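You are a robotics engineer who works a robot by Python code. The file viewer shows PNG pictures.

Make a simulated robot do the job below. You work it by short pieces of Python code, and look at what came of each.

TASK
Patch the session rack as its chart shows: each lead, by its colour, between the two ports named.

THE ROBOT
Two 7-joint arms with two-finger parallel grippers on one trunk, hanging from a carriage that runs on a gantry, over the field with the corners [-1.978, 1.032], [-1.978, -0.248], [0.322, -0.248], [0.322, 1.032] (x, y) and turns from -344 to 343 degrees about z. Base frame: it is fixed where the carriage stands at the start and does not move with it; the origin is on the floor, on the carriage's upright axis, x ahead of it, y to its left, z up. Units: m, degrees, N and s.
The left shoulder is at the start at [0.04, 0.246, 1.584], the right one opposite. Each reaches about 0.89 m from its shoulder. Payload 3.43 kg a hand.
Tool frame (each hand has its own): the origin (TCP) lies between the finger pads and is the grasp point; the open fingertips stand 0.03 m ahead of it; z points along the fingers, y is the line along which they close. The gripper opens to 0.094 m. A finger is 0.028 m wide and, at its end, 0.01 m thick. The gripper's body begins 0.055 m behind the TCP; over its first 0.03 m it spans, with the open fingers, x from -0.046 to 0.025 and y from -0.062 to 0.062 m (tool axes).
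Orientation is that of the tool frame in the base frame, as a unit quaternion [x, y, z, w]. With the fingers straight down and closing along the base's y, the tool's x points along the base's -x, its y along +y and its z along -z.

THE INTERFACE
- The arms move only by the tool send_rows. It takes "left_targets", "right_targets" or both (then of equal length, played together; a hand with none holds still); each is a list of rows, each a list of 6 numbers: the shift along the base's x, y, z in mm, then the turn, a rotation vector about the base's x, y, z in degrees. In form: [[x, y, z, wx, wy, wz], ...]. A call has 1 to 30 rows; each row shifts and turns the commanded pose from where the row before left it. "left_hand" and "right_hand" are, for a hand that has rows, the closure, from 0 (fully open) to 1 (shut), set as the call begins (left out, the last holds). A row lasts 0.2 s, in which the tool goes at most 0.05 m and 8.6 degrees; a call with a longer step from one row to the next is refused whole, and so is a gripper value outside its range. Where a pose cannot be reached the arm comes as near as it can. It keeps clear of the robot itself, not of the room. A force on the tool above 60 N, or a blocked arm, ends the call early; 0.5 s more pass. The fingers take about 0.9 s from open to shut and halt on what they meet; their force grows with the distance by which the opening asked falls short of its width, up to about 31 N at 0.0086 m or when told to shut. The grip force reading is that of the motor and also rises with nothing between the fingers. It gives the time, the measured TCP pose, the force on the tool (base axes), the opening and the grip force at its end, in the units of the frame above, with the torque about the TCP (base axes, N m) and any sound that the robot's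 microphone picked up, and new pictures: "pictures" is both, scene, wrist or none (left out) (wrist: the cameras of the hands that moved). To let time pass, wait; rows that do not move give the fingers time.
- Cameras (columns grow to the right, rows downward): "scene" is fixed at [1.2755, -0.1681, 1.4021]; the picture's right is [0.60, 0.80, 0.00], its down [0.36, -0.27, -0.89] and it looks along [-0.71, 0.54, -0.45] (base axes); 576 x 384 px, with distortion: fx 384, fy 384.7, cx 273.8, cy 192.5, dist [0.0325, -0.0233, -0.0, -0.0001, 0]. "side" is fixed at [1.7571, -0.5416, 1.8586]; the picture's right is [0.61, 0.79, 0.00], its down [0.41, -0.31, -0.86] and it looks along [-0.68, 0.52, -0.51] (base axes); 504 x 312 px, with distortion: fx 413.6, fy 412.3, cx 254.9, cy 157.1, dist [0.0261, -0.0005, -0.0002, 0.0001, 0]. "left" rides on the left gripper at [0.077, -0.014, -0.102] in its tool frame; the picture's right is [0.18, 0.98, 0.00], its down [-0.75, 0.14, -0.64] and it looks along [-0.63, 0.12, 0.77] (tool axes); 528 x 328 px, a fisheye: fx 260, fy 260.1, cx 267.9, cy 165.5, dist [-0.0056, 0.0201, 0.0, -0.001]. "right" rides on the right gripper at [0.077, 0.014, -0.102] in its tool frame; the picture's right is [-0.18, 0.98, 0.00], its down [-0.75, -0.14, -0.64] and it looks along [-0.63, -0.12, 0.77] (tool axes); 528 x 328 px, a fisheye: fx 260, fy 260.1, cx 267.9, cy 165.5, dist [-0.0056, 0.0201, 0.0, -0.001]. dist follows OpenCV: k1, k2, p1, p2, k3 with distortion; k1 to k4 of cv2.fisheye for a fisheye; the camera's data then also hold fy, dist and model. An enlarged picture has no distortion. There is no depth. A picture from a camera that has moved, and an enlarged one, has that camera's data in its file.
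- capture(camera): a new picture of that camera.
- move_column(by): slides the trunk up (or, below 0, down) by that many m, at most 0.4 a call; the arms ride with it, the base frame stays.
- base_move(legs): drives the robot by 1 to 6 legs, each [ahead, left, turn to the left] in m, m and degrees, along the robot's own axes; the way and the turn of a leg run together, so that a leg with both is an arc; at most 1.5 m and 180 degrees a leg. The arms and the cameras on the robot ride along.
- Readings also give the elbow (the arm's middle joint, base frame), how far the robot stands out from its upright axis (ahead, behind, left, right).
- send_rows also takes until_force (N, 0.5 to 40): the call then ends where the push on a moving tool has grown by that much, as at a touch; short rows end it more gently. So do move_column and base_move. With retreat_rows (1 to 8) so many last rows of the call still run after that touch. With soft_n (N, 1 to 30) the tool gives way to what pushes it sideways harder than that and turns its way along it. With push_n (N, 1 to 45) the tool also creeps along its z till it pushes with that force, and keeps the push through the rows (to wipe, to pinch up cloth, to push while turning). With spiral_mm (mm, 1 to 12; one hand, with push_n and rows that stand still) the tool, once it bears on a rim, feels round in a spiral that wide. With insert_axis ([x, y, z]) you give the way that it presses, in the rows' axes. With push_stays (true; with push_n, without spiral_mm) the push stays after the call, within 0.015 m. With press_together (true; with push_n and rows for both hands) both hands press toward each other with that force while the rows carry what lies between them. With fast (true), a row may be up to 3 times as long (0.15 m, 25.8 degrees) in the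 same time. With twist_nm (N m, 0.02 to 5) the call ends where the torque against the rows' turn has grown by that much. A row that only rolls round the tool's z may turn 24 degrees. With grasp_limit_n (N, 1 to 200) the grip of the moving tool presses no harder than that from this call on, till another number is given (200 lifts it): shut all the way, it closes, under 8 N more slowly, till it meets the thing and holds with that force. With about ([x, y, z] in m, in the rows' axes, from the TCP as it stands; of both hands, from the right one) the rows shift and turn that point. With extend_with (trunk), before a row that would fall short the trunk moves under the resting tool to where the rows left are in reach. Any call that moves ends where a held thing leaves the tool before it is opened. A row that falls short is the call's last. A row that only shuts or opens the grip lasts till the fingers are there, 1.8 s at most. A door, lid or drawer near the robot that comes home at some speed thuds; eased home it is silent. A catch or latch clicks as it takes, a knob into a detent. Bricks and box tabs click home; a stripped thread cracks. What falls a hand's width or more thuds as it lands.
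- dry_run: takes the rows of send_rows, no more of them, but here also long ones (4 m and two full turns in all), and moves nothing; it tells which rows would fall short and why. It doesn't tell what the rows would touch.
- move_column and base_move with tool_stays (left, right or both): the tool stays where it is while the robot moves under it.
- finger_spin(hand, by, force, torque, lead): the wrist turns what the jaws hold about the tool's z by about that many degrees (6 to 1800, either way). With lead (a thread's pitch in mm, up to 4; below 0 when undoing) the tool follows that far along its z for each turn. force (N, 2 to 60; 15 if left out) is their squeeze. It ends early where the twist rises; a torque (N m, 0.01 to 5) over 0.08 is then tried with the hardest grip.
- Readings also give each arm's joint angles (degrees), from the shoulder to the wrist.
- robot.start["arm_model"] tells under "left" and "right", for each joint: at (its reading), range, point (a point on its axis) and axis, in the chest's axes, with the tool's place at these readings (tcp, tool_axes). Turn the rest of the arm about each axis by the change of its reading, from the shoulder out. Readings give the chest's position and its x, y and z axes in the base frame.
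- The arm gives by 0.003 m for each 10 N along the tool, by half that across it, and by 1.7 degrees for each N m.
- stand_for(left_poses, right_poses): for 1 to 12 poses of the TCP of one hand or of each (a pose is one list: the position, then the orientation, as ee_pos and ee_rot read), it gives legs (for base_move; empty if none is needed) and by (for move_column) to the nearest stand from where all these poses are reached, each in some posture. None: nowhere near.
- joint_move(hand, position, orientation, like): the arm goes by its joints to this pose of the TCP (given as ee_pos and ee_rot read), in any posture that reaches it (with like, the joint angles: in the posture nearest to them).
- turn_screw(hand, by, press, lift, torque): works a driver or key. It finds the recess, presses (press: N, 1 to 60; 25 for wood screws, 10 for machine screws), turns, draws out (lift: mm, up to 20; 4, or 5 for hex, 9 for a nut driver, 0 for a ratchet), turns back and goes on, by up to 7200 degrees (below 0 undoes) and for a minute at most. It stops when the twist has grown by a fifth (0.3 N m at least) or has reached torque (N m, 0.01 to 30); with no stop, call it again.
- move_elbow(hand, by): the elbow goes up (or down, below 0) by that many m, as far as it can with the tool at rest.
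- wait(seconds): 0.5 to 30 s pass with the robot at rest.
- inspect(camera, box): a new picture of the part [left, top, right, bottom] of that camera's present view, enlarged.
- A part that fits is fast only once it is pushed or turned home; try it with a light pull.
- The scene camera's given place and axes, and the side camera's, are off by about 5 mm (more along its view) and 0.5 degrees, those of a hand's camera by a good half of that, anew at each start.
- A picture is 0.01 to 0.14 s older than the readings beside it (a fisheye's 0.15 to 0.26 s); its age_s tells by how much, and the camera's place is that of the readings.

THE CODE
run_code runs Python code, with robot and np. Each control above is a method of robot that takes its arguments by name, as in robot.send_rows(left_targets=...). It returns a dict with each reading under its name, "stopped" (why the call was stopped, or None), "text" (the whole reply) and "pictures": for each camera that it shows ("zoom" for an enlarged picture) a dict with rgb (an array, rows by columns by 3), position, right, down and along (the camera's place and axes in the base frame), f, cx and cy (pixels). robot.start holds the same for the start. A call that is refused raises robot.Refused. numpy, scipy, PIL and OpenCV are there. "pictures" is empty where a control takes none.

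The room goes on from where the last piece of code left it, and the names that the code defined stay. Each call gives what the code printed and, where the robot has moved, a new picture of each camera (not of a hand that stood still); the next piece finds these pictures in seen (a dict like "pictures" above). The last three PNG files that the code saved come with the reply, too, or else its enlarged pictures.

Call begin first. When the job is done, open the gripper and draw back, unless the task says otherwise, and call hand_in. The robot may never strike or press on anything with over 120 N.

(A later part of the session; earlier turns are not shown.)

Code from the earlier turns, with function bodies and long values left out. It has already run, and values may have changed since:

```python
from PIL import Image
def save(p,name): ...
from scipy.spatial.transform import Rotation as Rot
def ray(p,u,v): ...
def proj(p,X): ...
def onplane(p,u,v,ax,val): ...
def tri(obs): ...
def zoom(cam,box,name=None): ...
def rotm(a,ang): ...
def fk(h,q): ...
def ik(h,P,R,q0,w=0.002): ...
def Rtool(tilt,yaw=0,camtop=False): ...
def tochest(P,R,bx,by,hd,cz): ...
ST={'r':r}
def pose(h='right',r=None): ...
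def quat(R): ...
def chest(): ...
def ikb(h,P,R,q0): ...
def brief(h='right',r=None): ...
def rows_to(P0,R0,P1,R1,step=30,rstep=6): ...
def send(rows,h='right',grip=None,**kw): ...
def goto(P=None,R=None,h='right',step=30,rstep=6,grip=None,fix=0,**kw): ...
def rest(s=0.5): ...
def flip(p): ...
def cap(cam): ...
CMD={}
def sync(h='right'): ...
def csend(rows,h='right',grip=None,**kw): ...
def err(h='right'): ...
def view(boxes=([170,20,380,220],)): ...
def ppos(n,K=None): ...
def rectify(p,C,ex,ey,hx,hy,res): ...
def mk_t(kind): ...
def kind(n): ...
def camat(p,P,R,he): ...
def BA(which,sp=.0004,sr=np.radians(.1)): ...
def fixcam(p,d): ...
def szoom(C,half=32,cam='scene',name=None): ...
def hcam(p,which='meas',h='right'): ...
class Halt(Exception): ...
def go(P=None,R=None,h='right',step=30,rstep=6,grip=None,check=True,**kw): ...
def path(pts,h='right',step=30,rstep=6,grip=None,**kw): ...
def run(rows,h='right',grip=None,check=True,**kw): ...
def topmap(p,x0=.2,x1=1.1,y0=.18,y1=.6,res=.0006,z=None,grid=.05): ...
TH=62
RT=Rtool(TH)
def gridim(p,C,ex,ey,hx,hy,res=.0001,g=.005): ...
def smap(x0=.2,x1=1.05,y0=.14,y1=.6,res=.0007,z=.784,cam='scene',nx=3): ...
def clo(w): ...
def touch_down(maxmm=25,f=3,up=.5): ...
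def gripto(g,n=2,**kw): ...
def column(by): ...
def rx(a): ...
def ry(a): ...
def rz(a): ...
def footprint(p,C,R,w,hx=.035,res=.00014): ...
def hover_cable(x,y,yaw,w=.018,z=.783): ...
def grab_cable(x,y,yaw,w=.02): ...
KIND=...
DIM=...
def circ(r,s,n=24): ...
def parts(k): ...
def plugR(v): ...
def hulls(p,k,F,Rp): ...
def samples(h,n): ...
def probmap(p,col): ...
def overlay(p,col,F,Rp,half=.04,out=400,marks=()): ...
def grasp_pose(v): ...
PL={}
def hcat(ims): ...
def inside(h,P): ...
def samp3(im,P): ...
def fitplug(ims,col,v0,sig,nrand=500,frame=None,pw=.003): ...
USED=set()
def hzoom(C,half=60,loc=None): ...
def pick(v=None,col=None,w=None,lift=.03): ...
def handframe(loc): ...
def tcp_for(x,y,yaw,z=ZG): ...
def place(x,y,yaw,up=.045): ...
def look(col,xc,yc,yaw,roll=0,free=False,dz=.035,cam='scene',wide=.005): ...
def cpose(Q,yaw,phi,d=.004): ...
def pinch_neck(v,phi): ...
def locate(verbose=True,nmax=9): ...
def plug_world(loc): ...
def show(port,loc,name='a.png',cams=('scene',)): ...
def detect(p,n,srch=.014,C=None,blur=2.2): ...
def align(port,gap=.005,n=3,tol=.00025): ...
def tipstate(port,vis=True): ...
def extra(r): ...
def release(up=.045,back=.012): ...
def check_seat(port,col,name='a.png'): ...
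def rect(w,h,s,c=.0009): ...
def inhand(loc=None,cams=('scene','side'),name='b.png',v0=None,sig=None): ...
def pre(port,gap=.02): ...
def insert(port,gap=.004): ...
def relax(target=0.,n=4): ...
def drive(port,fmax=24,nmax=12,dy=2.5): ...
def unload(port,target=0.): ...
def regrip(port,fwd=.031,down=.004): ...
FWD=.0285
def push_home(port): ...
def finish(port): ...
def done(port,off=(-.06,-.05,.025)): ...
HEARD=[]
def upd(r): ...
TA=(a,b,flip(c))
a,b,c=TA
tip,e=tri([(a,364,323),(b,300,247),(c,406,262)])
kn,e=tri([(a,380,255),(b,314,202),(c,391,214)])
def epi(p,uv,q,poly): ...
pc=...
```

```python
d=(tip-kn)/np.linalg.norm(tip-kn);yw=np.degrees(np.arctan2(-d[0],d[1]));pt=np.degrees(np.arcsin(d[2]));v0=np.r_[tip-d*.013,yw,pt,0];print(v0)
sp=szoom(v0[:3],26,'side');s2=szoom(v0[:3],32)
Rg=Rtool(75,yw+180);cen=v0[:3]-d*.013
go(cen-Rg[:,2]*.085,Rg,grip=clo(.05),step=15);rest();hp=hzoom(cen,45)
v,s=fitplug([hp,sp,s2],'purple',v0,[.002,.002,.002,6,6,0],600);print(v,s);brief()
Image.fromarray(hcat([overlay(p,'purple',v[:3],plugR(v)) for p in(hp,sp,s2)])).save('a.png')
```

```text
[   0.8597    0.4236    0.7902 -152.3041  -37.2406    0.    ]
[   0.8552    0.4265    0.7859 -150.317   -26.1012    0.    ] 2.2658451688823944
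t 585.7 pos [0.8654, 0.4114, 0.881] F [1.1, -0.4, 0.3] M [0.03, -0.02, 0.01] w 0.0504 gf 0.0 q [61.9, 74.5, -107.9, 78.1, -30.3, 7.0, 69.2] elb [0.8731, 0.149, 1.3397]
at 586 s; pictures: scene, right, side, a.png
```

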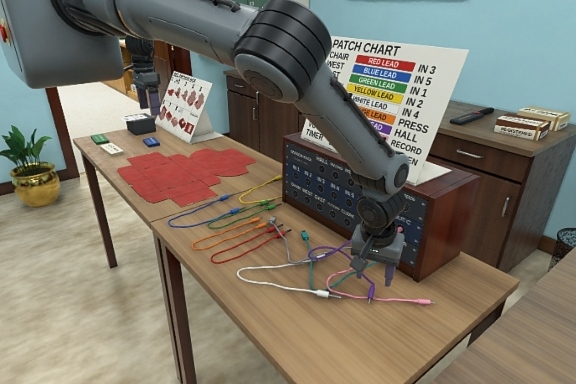

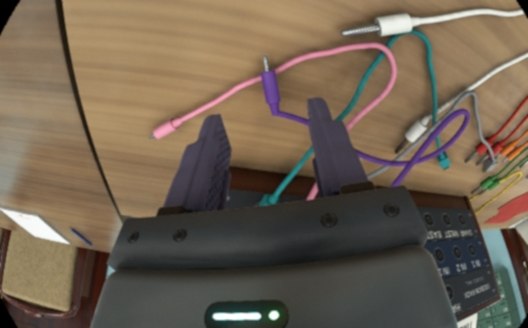

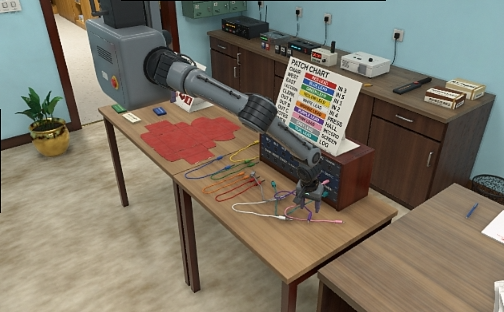

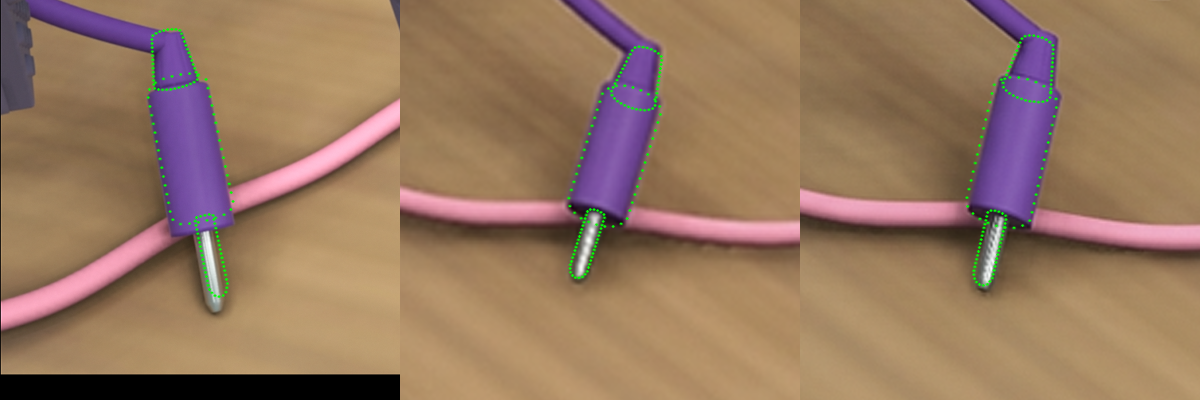

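```python
cen=(cen+(v[:3]-plugR(v)[:,1]*.013))/2;print(cen)
go(cen-Rg[:,2]*.06,Rg,grip=clo(.024),step=15);r=go(cen-Rg[:,2]*.0255,Rg,step=3,until_force=3);gripto(1,5);brief()
if not .009<ST['r']['right_gripper_width']<.013: raise Halt('width')
go(CMD['right'][0]+[0,0,.03],step=10);go([.92,.40,.87],Rtool(90,70),step=10);brief()
a=szoom([.82,.43,.83],55);b=szoom([.82,.43,.83],36,'side');Image.fromarray(hcat([a['rgb'],b['rgb']])).save('a.png')
```

```text
[0.8521 0.4347 0.7948]
t 590.9 pos [0.8563, 0.4282, 0.8215] F [-0.7, -0.1, 0.3] M [0.02, -0.05, -0.02] w 0.0107 gf 31.0 q [54.6, 64.2, -107.5, 65.4, -24.2, 10.1, 70.6] elb [0.8473, 0.1848, 1.2987]
t 594.3 pos [0.9222, 0.4003, 0.8704] F [1.0, -1.0, 0.8] M [-0.01, 0.0, -0.02] w 0.0107 gf 31.0 q [70.2, 64.7, -120.6, 62.5, -42.2, 12.5, 26.0] elb [0.851, 0.2007, 1.3344]
at 595 s; pictures: scene, right, side, a.png
```

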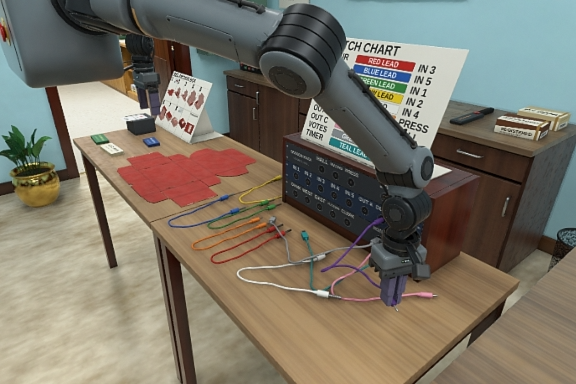

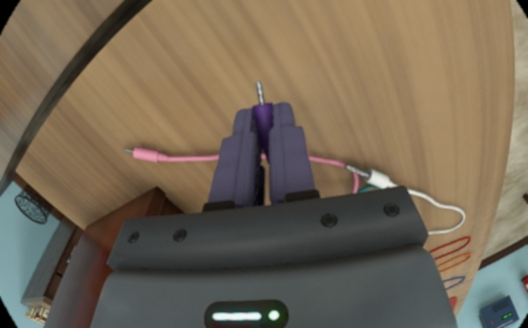

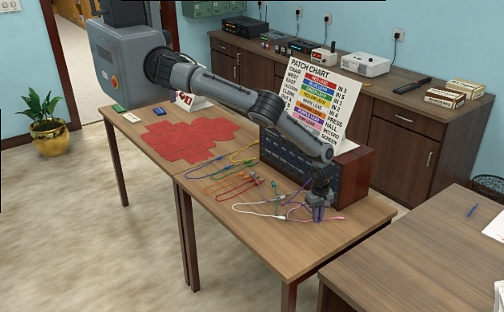

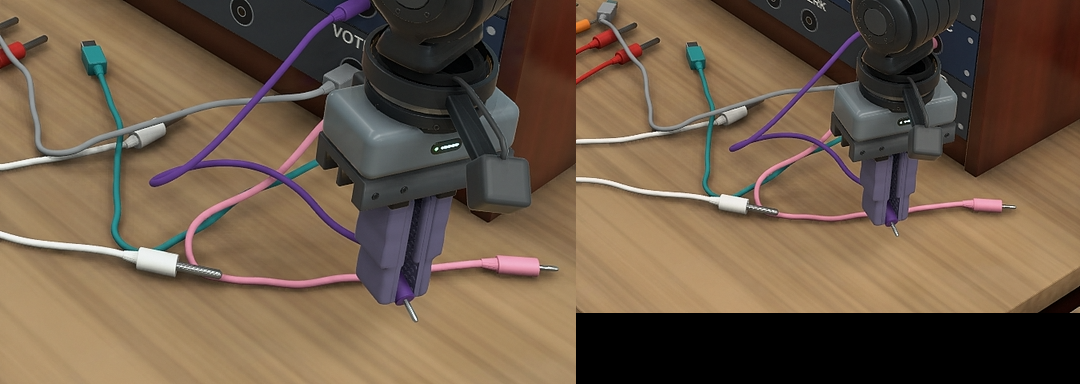

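```python
path([([.96,.35,.86],Rtool(100,95)),([.965,.375,.845],Rtool(108,120))],step=10);brief()
a=szoom([.85,.40,.83],55);b=szoom([.85,.40,.83],40,'side');Image.fromarray(hcat([a['rgb'],b['rgb']])).save('a.png')
```

```text
t 599.0 pos [0.9665, 0.3754, 0.8462] F [0.3, -0.7, -0.9] M [0.0, -0.04, -0.01] w 0.0107 gf 31.0 q [65.3, 69.3, -123.3, 69.8, -27.0, -8.4, -21.6] elb [0.8662, 0.171, 1.3325]
at 599 s; pictures: scene, right, side, a.png
```

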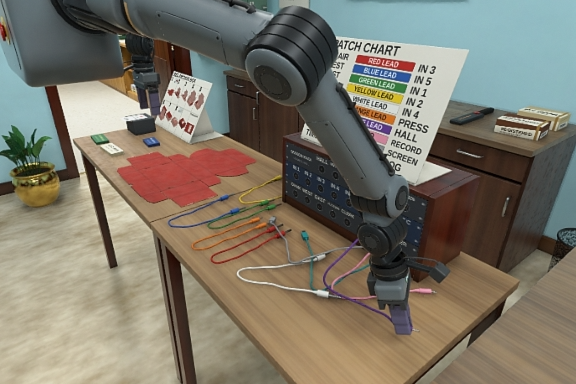

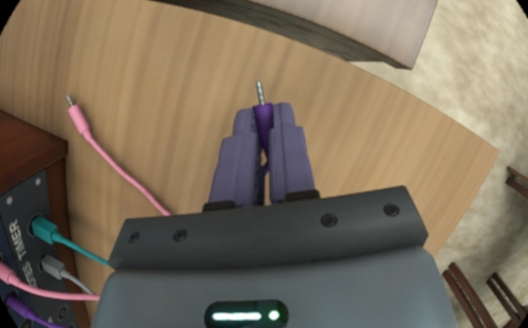

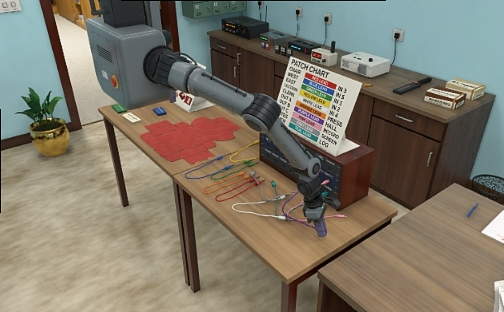

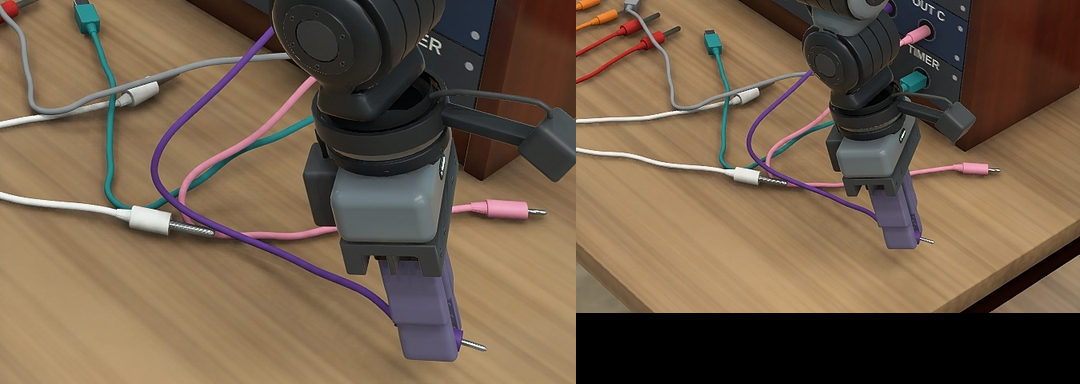

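```python
go([.965,.375,.824],step=8);touch_down(18,2.5,.5);gripto(clo(.022),4);go(CMD['right'][0]+[0,0,.06],step=12)
go([.95,.36,1.0],Rtool(85,60));go([.75,.36,1.03],Rtool(80,20),grip=clo(.06));go([.50,.38,1.0],Rtool(75,20));rest();brief()
Image.fromarray(smap(.35,1.05,.15,.58,nx=2,cam='side')).save('a.png')
p=hzoom([.49,.46,.785],70);Image.fromarray(hcat([topmap(p,.38,.62,.38,.56,.0004,.787),szoom([.44,.47,.785])['rgb']])).save('b.png')
```

```text
STOPPED: stopped in row 11 (right hand): the force on the tool change
touch 0.8137
t 613.1 pos [0.5006, 0.3813, 0.9987] F [-0.1, -0.4, 0.1] M [-0.01, 0.0, -0.01] w 0.0597 gf 0.2 q [70.2, 51.3, -98.1, 123.8, -65.8, -34.4, 135.9] elb [0.7999, 0.266, 1.325]
at 613 s; pictures: scene, right, side, a.png, b.png
```

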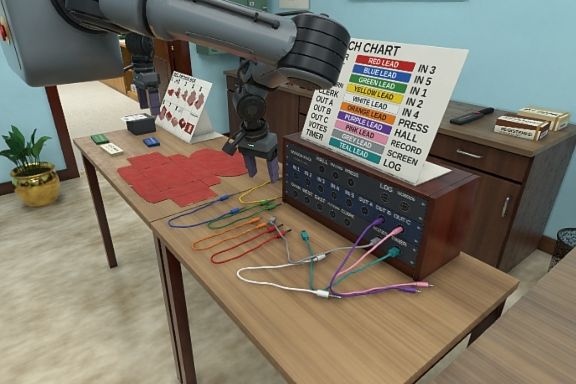

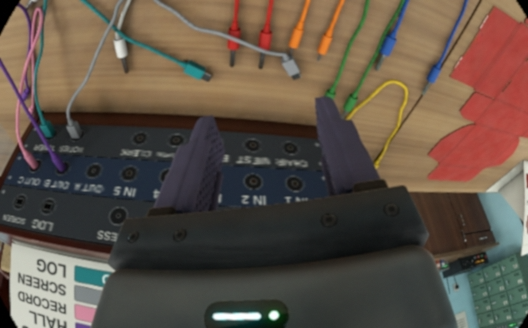

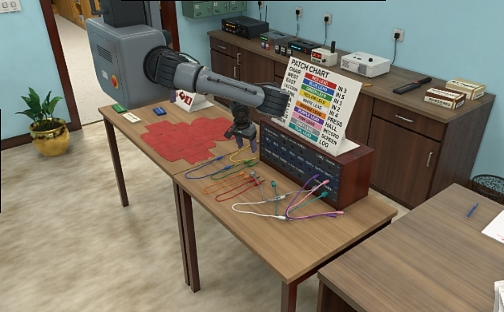

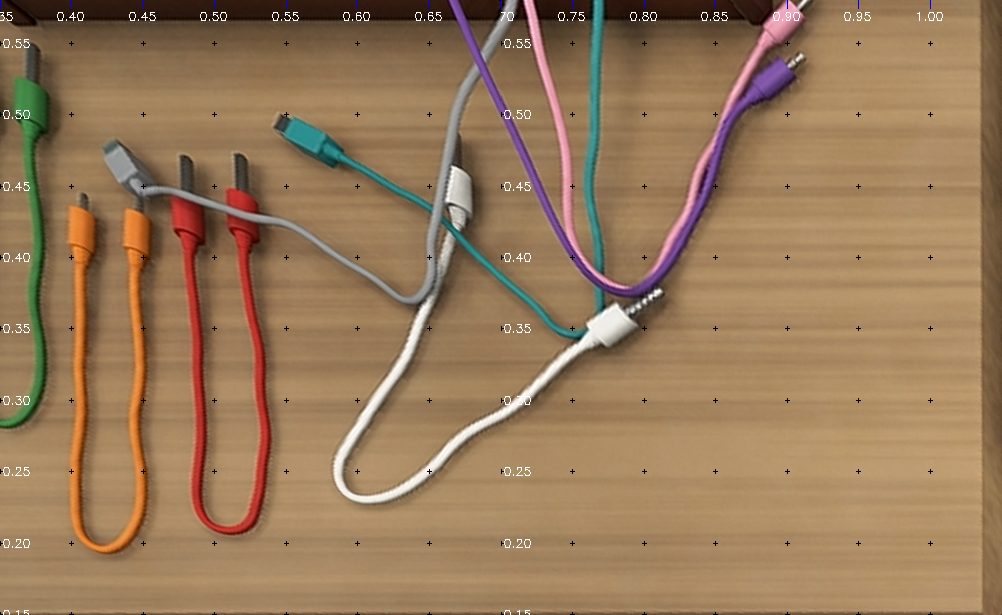

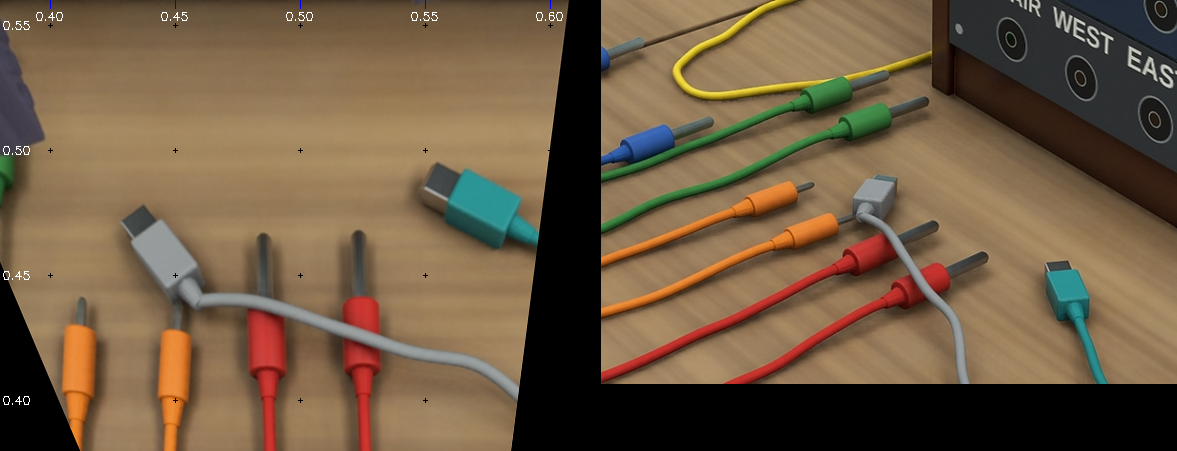

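```python
v,s=look('grey',.447,.457,38,free=True,wide=.003)
```

```text
grey front [ 0.436   0.4672  0.7846 36.766  -5.7372  1.2719] score 1.72 err [-1.   1.8 -0.2] q [55.0, 42.4, -106.0, 95.0, -18.9, -28.4, 83.3]
at 616 s; pictures: scene, right, side, a.png
```

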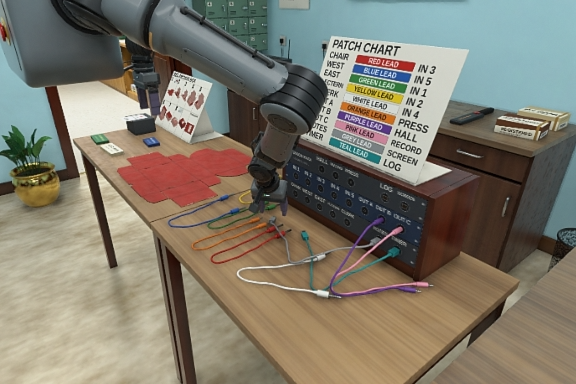

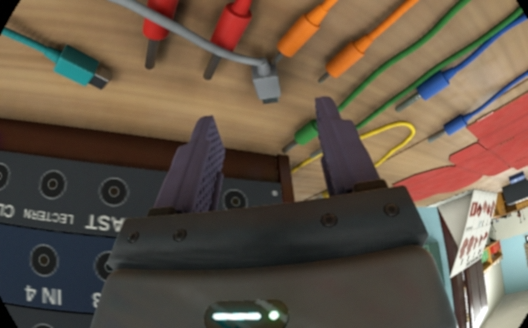

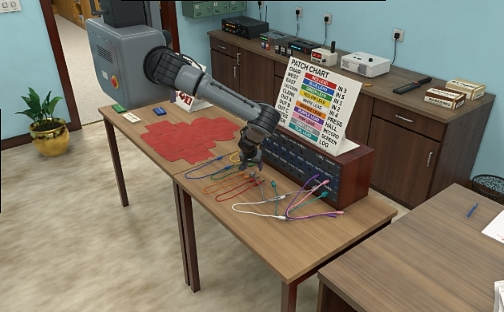

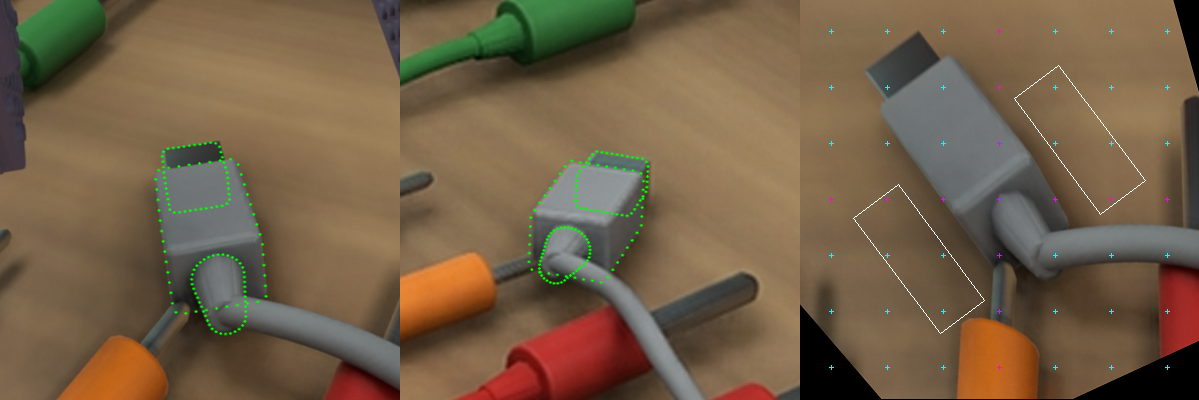

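```python
v,s=fitplug(PL['ims'],'grey',np.r_[.4375,.465,.7863,37,-7,0],[.002,.002,0,3,4,3],400);print(v,s);PL['v']=v
def grasp_pose(v):
    pt=v[4] if abs(v[4])>2.5 else 0;Rp=rz(v[3])@rx(pt);R=Rp@RT
    zrel=-.0263;P=v[:3]-Rp@np.array([0,FWD,zrel]);low=.03*np.sin(np.radians(TH-pt))+.0126*np.cos(np.radians(TH-pt))
    if pt==0 or P[2]<.7807+low+.002: P[2]=.7807+low
    return P,R
def pick(v=None,col=None,w=None,lift=.03):
    v=PL['v'] if v is None else v;col=col or PL['col'];k=KIND[col]
    wd=DIM[k]['w'] if abs(np.sin(np.radians(v[5])))<.7 else DIM[k]['h']
    P,R=grasp_pose(v);go(P+[0,0,.03],R,grip=clo(w or wd+.010),grasp_limit_n=200);gripto(None,2)
    if P[2]<.8145:
        go(P+[0,0,.007],R,step=12,until_force=4);touch_down(12,3,.5)
    else: go(P,R,step=3,until_force=3)
    if pose()[0][2]>P[2]+.0026: raise Halt('touch too high')
    gripto(1,5);brief();PL['gP']=pose();PL['gw']=ST['r']['right_gripper_width']
    if abs(PL['gw']-wd+.001)>.0022: raise Halt('odd width')
    if lift: go(CMD['right'][0]+[0,0,lift],step=10)
pick(w=.025);go(*tcp_for(.47,.48,10,.88),step=12);go(*tcp_for(.52,.48,0,.93),step=12);rest();inhand(sig=[.0002,.002,.001,.2,3,0])
```

```text
[ 0.4373  0.4654  0.7863 36.7743 -4.8222  0.5547] 1.4218518238263889
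STOPPED: stopped in row 6 (right hand): the force on the tool changed
touch 0.8128
t 622.0 pos [0.4529, 0.4465, 0.815] F [-0.1, 0.2, -0.1] M [0.03, 0.01, -0.04] w 0.0146 gf 31.2 q [53.9, 37.0, -106.1, 87.5, -23.6, -27.4, 87.1] elb [0.7361, 0.2784, 1.2324]
loc: 5 rings, vs meas [ 0.1  -0.9  -0.38] [ 0.   -0.01 -0.02] vs cmd [-0.8   1.   -0.18] res 0.02
in hand [  0.    34.95 -26.24] [-0.1  1.9  0. ] score 0.69
at 627 s; pictures: scene, right, side, b.png
```

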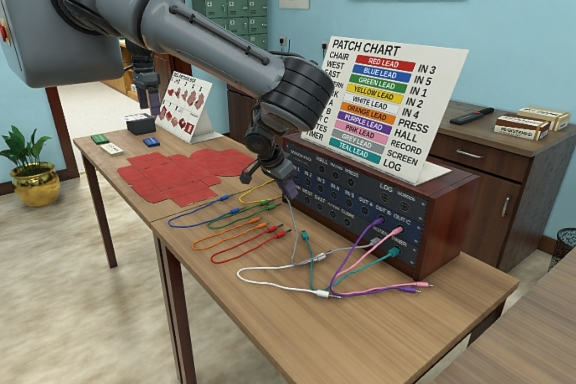

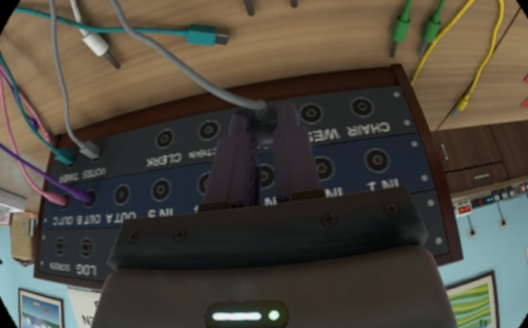

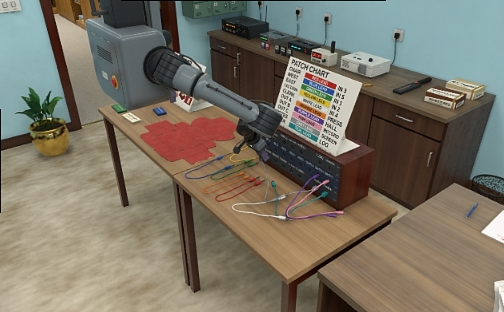

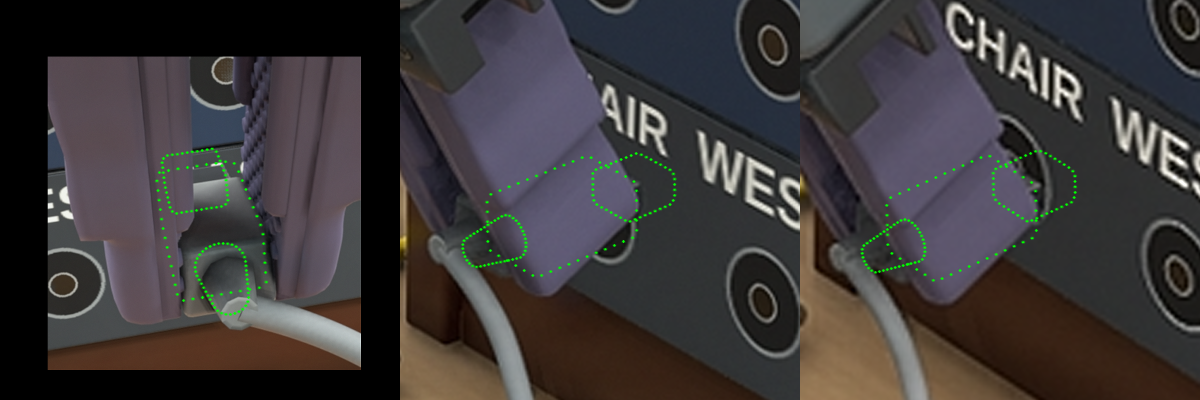

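```python
go(*tcp_for(.58,.43,-25,.89),step=12);rest();inhand(v0=[0,.026,-.026,0,0,0],sig=[.0002,.0015,.001,.2,3,0])
```

```text
loc: 3 rings, vs meas [-0.69  1.03  0.26] [0.04 0.01 0.01] vs cmd [-1.05  0.86 -0.14] res 0.02
in hand [ -0.01  26.55 -25.61] [ 0.1 -2.5  0. ] score 1.35
at 629 s; pictures: scene, right, side, b.png
```

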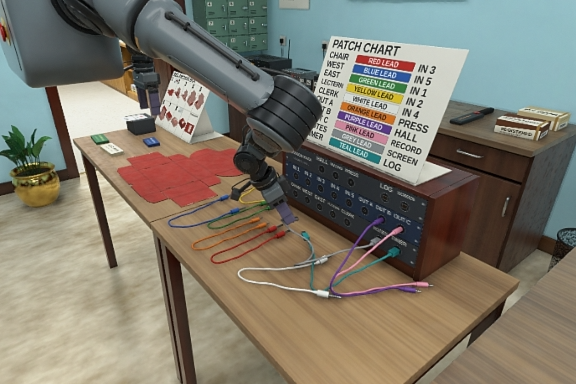

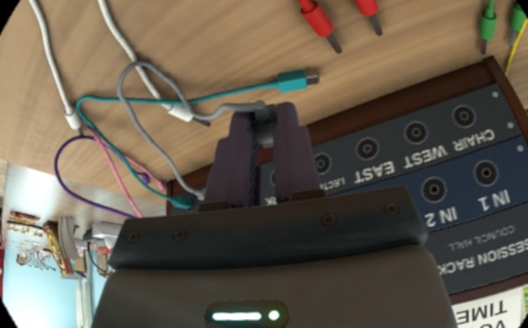

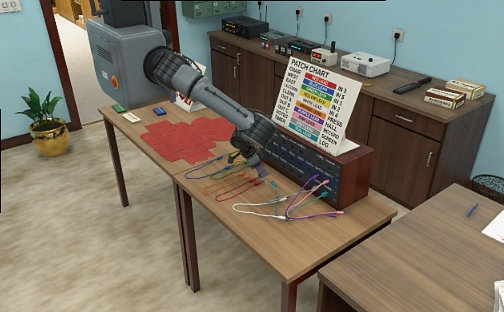

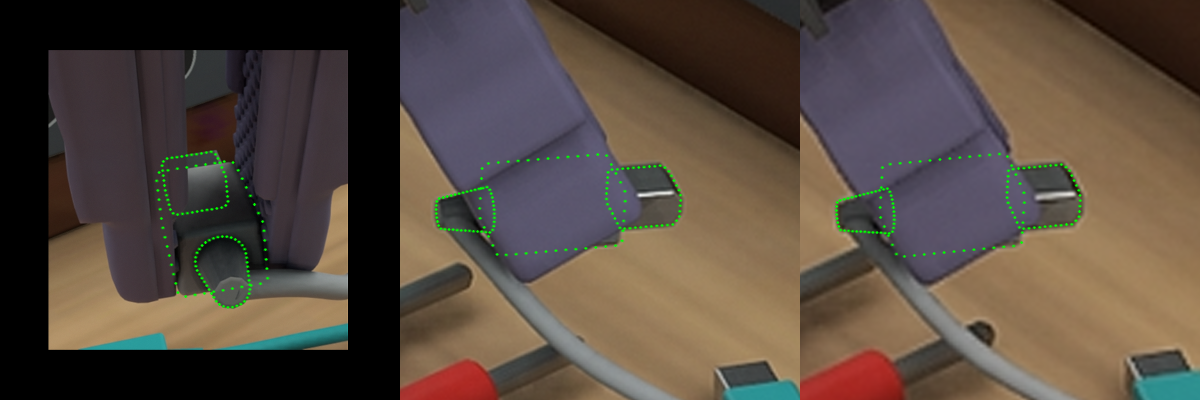

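```python
def regrip(port,fwd=.031,down=.004):
    unload(port);loc,t=tipstate(port);gripto(clo(PL['gw']+.008),4);h=PL['h'].copy();d=np.array([0,h[1]-fwd,-down])
    pin=DIM[KIND[PL['col']]]['pin'];Fw=ppos(port)+[0.0002,t[1]/1000-pin,-.0002]
    Pd=Fw-np.array([0,fwd,-.0327+DIM[KIND[PL['col']]]['h']/2+down]);dR=RT@loc[1].T
    go(CMD['right'][0]+Pd-loc[0],dR@CMD['right'][1] if Rot.from_matrix(dR).magnitude()>.015 else None,step=5,check=False)
    rest();loc=locate(False,5);ex=(Pd-loc[0])[0]*1000
    if abs(ex)>.6: csend([[float(ex),0,0,0,0,0]])
    gripto(1,5);rest();loc=locate(False,5);fo,fR=handframe(loc);PL['h']=np.r_[fR.T@(Fw-fo),0,0,0]
    print('regripped: h',(PL['h'][:3]*1000).round(1),ST['r']['right_mean force'],ST['r']['right_gripper_width'])
    if abs(ST['r']['right_gripper_width']-PL['gw'])>.0015: raise Halt('regrip width')
def drive(port,fmax=24,nmax=12,dy=2.5):
    n0=len(HEARD);loc,t=tipstate(port)
    for i in range(nmax):
        F=ST['r']['right_mean force']
        dz=np.clip(-(t[2]+.2)*.8+np.sign(F[2])*max(0,abs(F[2])-2.5)*.3,-2,2.2)+.36*dy*(F[1]<-3 or i==0);dx=np.clip(-(t[0]-.2)*.5+F[0]*.1,-1,1)
        r=csend([[float(dx/2),dy/2,float(dz/2),0,0,0]]*2,until_force=10);loc,t=tipstate(port);Fy=ST['r']['right_mean force'][1]
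        snap=any('snap' in str(x[1]) for x in HEARD[n0:])
        if (snap and Fy<-7) or Fy<-fmax:break
    return snap,loc,t
def push_home(port):
    k=KIND[PL['col']];pin=DIM[k]['pin']*1000
    r=csend([[0,1,.05,0,0,0]]*9,until_force=4);loc,t=tipstate(port)
    if t[1]<2.5:
        r=csend([[0,1,.3,0,0,0]]*3,until_force=3);loc,t=tipstate(port)
        if t[1]<2.8: show(port,loc);raise Halt('on the rim')
    for i in range(8):
        if t[1]>pin-(6.3 if k!='usb' else 5) or ST['r']['right_mean force'][1]<-6.5:break
        d=min(pin-4-t[1],7);dz=np.clip(-t[2]*.9,-2,2);dx=np.clip(-(t[0]-.2)*.6,-1,1);n=int(np.ceil(d/1.5))
        csend([[float(dx/n),float(d/n),float(dz/n),0,0,0]]*n,until_force=5);loc,t=tipstate(port)
    if k!='usb' or PL['h'][1]<.0283: regrip(port,.0305,.004 if k!='usb' else .002)
    finish(port)
def pre(port,gap=.02):
    h=PL['h'];pin=DIM[KIND[PL['col']]]['pin'];Ri=rx(-h[4])
    return ppos(port)-[0,gap+pin,0]-Ri@h[:3],Ri@RT
PL['h'][2]+=.0003;PL['h'][3]=0
go(*tcp_for(.62,.46,-5,.96),step=15);column(.07);path([([.74,.46,1.04],RT),([.81,.47,1.02],RT),pre('SCREEN',.025)],step=12);brief()
insert('SCREEN');done('SCREEN',(.09,-.04,.03))
```

```text
t 637.6 pos [0.8186, 0.4989, 0.9878] F [0.7, 0.1, -0.4] M [0.01, 0.02, -0.03] w 0.0146 gf 31.0 q [52.0, 73.3, -91.8, 86.6, -20.3, -12.7, 95.3] elb [0.8723, 0.1474, 1.3974]
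loc: 5 rings, vs meas [ 0.37 -0.4  -1.21] [-0.07  0.06 -0.05] vs cmd [ 0.49 -0.52  0.57] res 0.03
tip-port [ 0.41 -6.47  0.65] rot [ 0.12 -0.18  0.22]
loc: 5 rings, vs meas [ 0.09 -0.03  0.01] [-0.06  0.06 -0.06] vs cmd [ 0.52 -0.33  1.14] res 0.02
tip-port [ 0.04 -3.8   0.58] rot [ 0.13 -0.18  0.21]
loc: 5 rings, vs meas [ 1.17  1.21 -0.27] [-0.07  0.07 -0.08] vs cmd [ 0.54 -0.39  0.55] res 0.03
tip-port [ 0.03 -4.07 -0.6 ] rot [ 0.12 -0.17  0.19]
tip-port [0.27 2.91 0.04] F [0.01, -2.95, -0.66] M [-0.13, 0.0, -0.01] w 0.0146
tip-port [0.17 6.35 0.1 ] F [-0.67, -5.63, 0.51] M [-0.11, -0.01, 0.01] w 0.0146
STOPPED: stopped in row 2 (right hand): the force on the tool changed
tip-port [0.3  7.34 0.04] F [0.37, -3.15, 0.71] M [-0.07, -0.02, 0.0] w 0.0146
unloaded [1.1, 1.04, -1.32]
tip-port [ 0.27  7.43 -0.02] F [1.44, 1.97, -1.09] M [0.02, -0.07, -0.06] w 0.0146
regripped: h [ -0.3  31.6 -24.9] [0.13, -0.02, -0.49] 0.0152
tip-port [ 0.16  7.43 -0.16] F [0.07, 0.1, -0.29] M [0.0, 0.0, 0.02] w 0.0152
tip-port [ 0.12  7.51 -0.19] F [0.21, -4.07, 0.48] M [-0.07, -0.01, -0.05] w 0.0152
tip-port [ 0.13  7.51 -0.22] F [-0.95, -8.32, 2.71] M [-0.11, 0.03, 0.0] w 0.0152
tip-port [ 0.2   7.5  -0.11] F [-0.5, -9.65, 1.52] M [-0.18, 0.02, 0.03] w 0.0152
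tip-port [ 0.08  8.68 -0.3 ] F [-0.81, -11.83, 1.37] M [-0.22, 0.01, 0.02] w 0.0152
HEARD snap
tip-port [-0.01 12.37 -0.2 ] F [0.22, -8.75, -2.21] M [-0.33, 0.0, -0.01] w 0.0152
snap True depth 12.4 of 12
unloaded [1.16, 3.2, -0.03]
tip-port [-0.1  12.72 -0.32] F [0.78, 3.43, 0.0] M [0.08, -0.04, -0.05] w 0.0152
unloaded [-0.18, 0.51, -0.1]
SCREEN grey front face - port [-0.21  0.46 -0.58] [ 0.8 -0.1  0. ] score 3.69
at 670 s; pictures: scene, right, left, side, a.png
```

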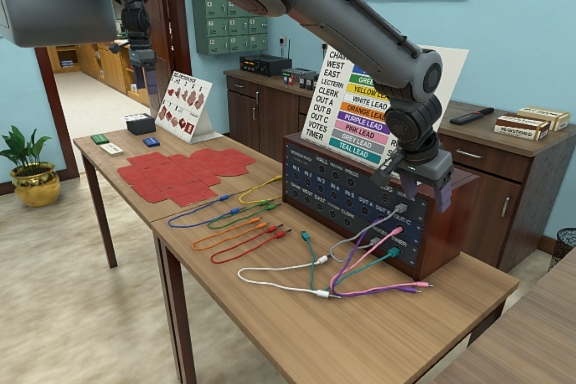

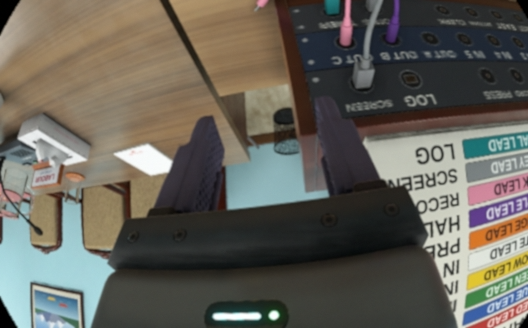

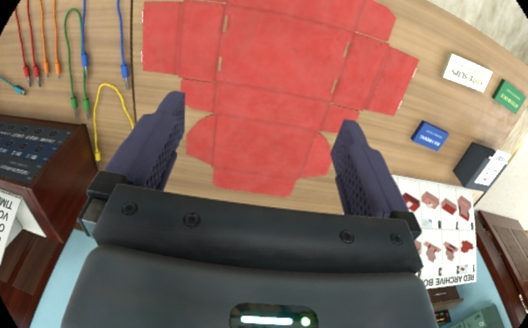

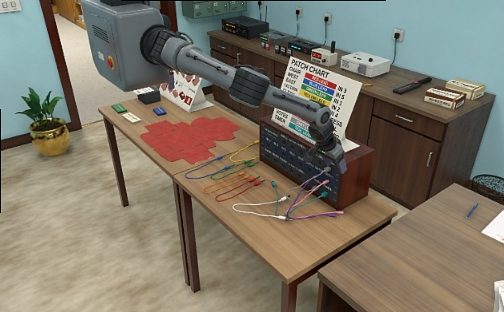

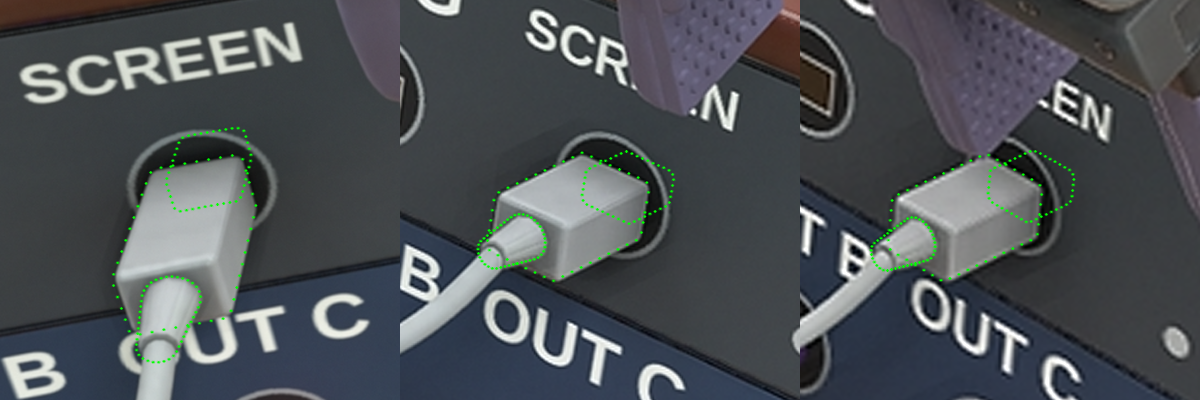

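```python
path([([.85,.42,1.05],RT),([.60,.42,1.03],Rtool(TH,20))]);column(-.05);rest()
Image.fromarray(smap(.35,1.05,.15,.58,nx=2,cam='side')).save('c.png')
v,s=look('teal',.570,.479,61)
```

```text
teal front [ 0.5616  0.4833  0.7859 66.2215 -0.1681  0.    ] score 1.52 err [ 0.8  0.7 -0.7] q [51.8, 51.1, -98.2, 79.6, -25.5, 1.6, 50.5]
at 677 s; pictures: scene, right, left, side, c.png, a.png
```

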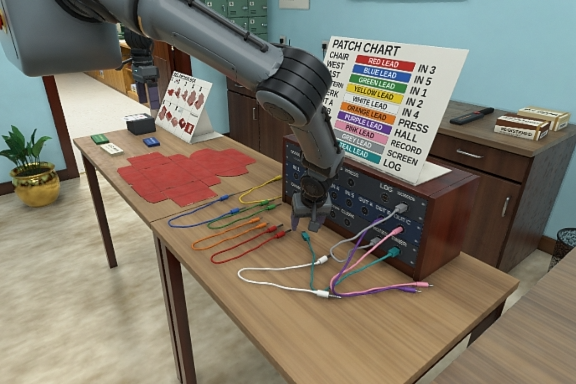

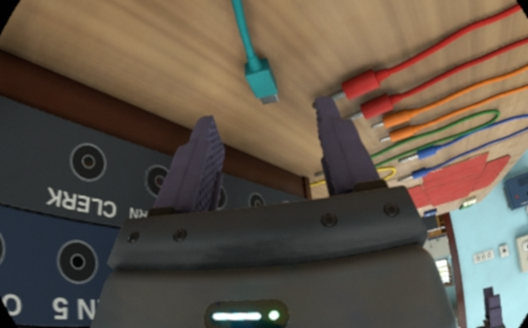

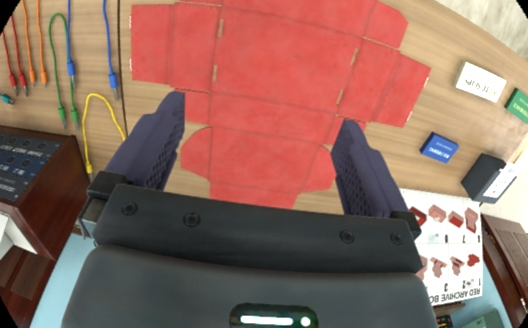

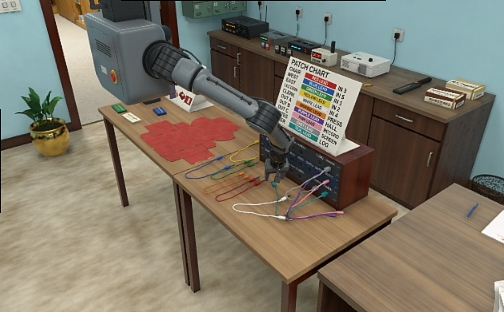

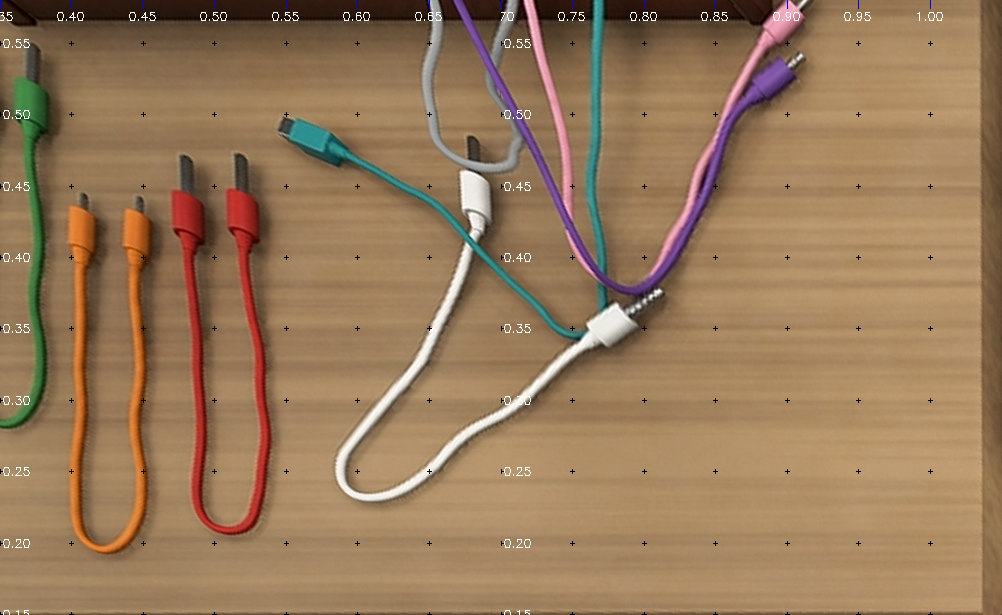

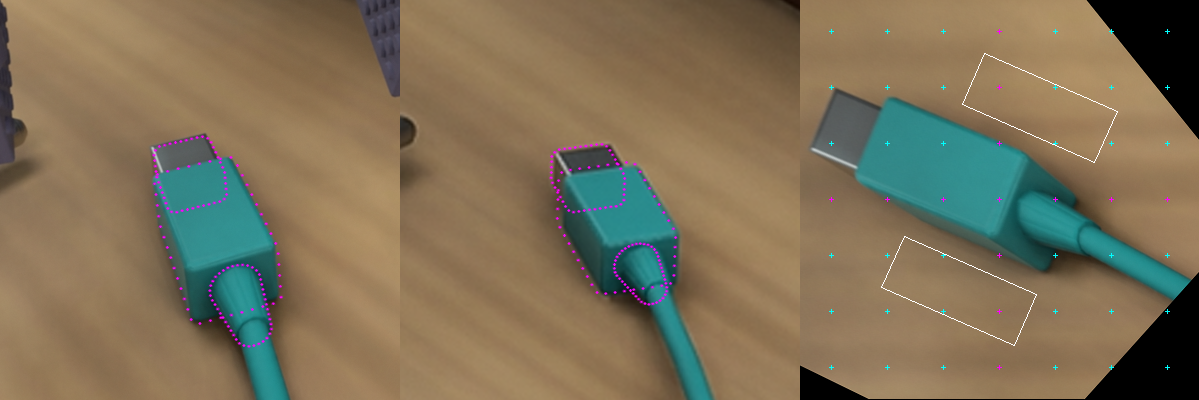

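```python
pick();go(*tcp_for(.58,.47,30,.88),step=12);go(*tcp_for(.61,.45,-20,.90),step=12);rest();inhand(v0=[0,.028,-.0263,0,0,0],sig=[.0002,.0015,.0007,.2,2,0])
go(*tcp_for(.64,.46,-5,.98),step=15);column(.05);path([([.74,.46,1.04],RT),pre('LOG',.025)],step=12);brief()
szoom([.76,.46,.88],50,name='a.png')
```

```text
STOPPED: stopped in row 6 (right hand): the force on the tool changed
touch 0.813
t 683.8 pos [0.5879, 0.4712, 0.813] F [0.6, 0.4, -0.1] M [-0.02, 0.0, 0.03] w 0.015 gf 30.8 q [49.9, 46.2, -99.5, 69.8, -24.7, 7.8, 44.0] elb [0.775, 0.2403, 1.2593]
loc: 5 rings, vs meas [ 0.36 -0.17  0.21] [ 0.01  0.1  -0.04] vs cmd [0.71 0.41 0.31] res 0.03
in hand [ -0.01  28.36 -26.41] [ 0.  -0.4  0. ] score 1.58
t 696.0 pos [0.7627, 0.4991, 0.9879] F [-0.4, -0.5, -0.6] M [0.02, -0.01, -0.01] w 0.0149 gf 31.1 q [40.9, 70.2, -75.0, 92.0, -28.6, -21.6, 96.1] elb [0.8662, 0.1501, 1.3732]
at 696 s; pictures: scene, right, left, side, b.png, a.png
```

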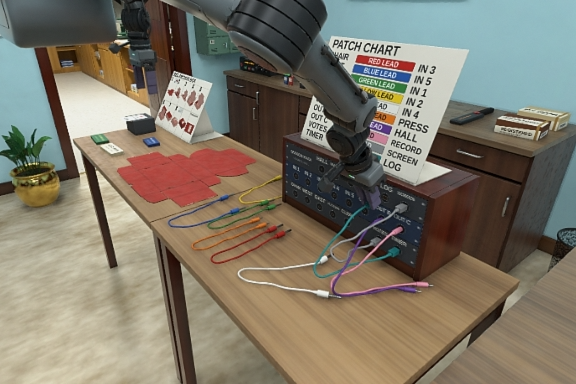

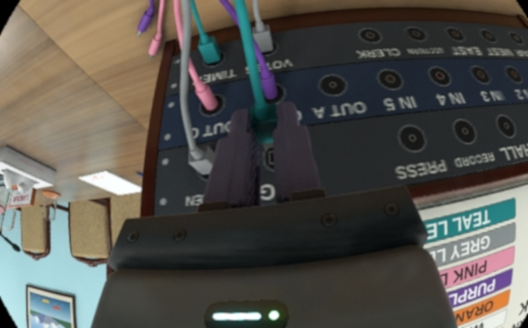

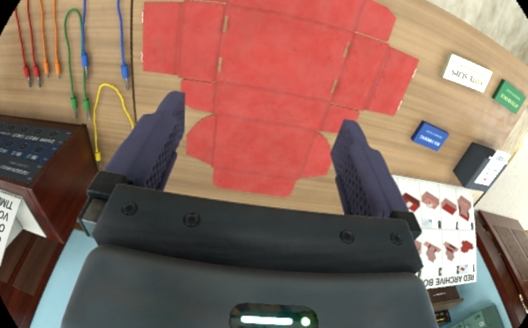

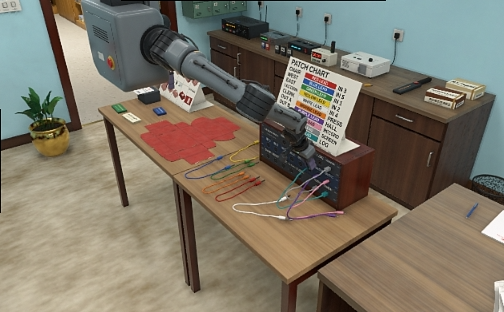

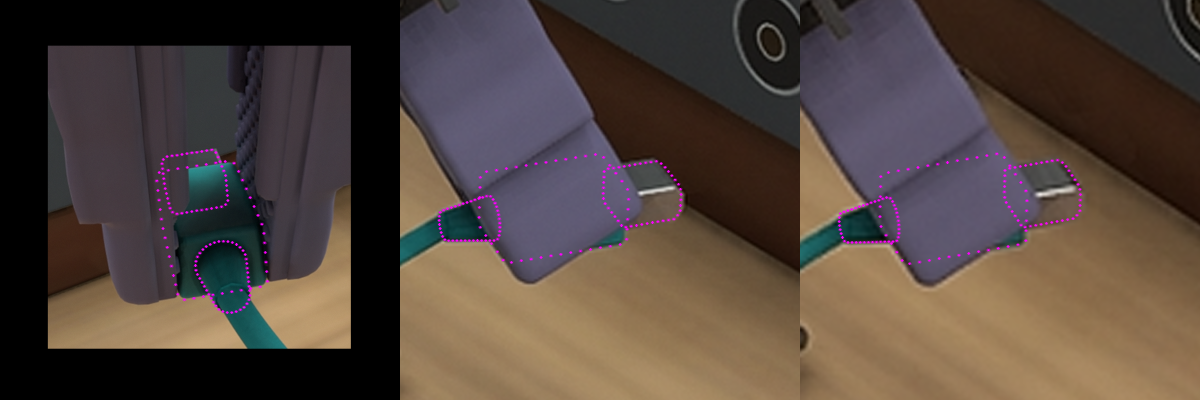

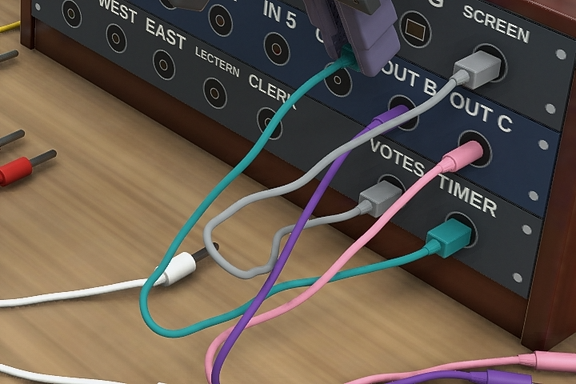

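```python
PL['h'][2]+=.0002;PL['h'][3]=0
insert('LOG');done('LOG',(-.08,-.04,.03))
go([.55,.40,1.04],Rtool(85));rest();p=hcam(cap('right'))
Image.fromarray(hcat([smap(.18,.85,.15,.58,nx=2,cam='side'),topmap(p,.55,.85,.15,.58,.0007,.784)])).save('c.png')
```

```text
loc: 5 rings, vs meas [-0.03 -0.35 -0.38] [0.01 0.13 0.1 ] vs cmd [-0.91  0.63  0.41] res 0.03
tip-port [-0.75 -5.28  0.56] rot [ 0.21 -0.05 -0.19]
loc: 5 rings, vs meas [-0.21 -0.36 -0.65] [-0.04  0.08  0.07] vs cmd [-0.64  0.95  0.11] res 0.02
tip-port [ 0.31 -3.7  -0.34] rot [ 0.16 -0.1  -0.22]
STOPPED: stopped in row 8 (right hand): the force on the tool changed
tip-port [ 0.69  1.19 -0.25] F [-0.18, 0.1, -0.07] M [0.01, -0.01, 0.02] w 0.0149
tip-port [ 0.4   2.52 -0.23] F [-0.71, -2.53, -0.88] M [-0.11, 0.05, 0.01] w 0.0149
Traceback (most recent call last):
  File "code78", line 3, in <module>
    insert('LOG');done('LOG',(-.08,-.04,.03))
    ~~~~~~^^^^^^^
  File "code53", line 6, in insert
    go(*pre(port,gap+.002),step=12);loc=align(port,gap,n=2,tol=.0005);push_home(port)
                                                                      ~~~~~~~~~^^^^^^
  File "code75", line 26, in push_home
    if t[1]<2.8: show(port,loc);raise Halt('on the rim')
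                                ^^^^^^^^^^^^^^^^^^^^^^^^
Halt: on the rim
at 702 s; pictures: scene, right, side, a.png
```

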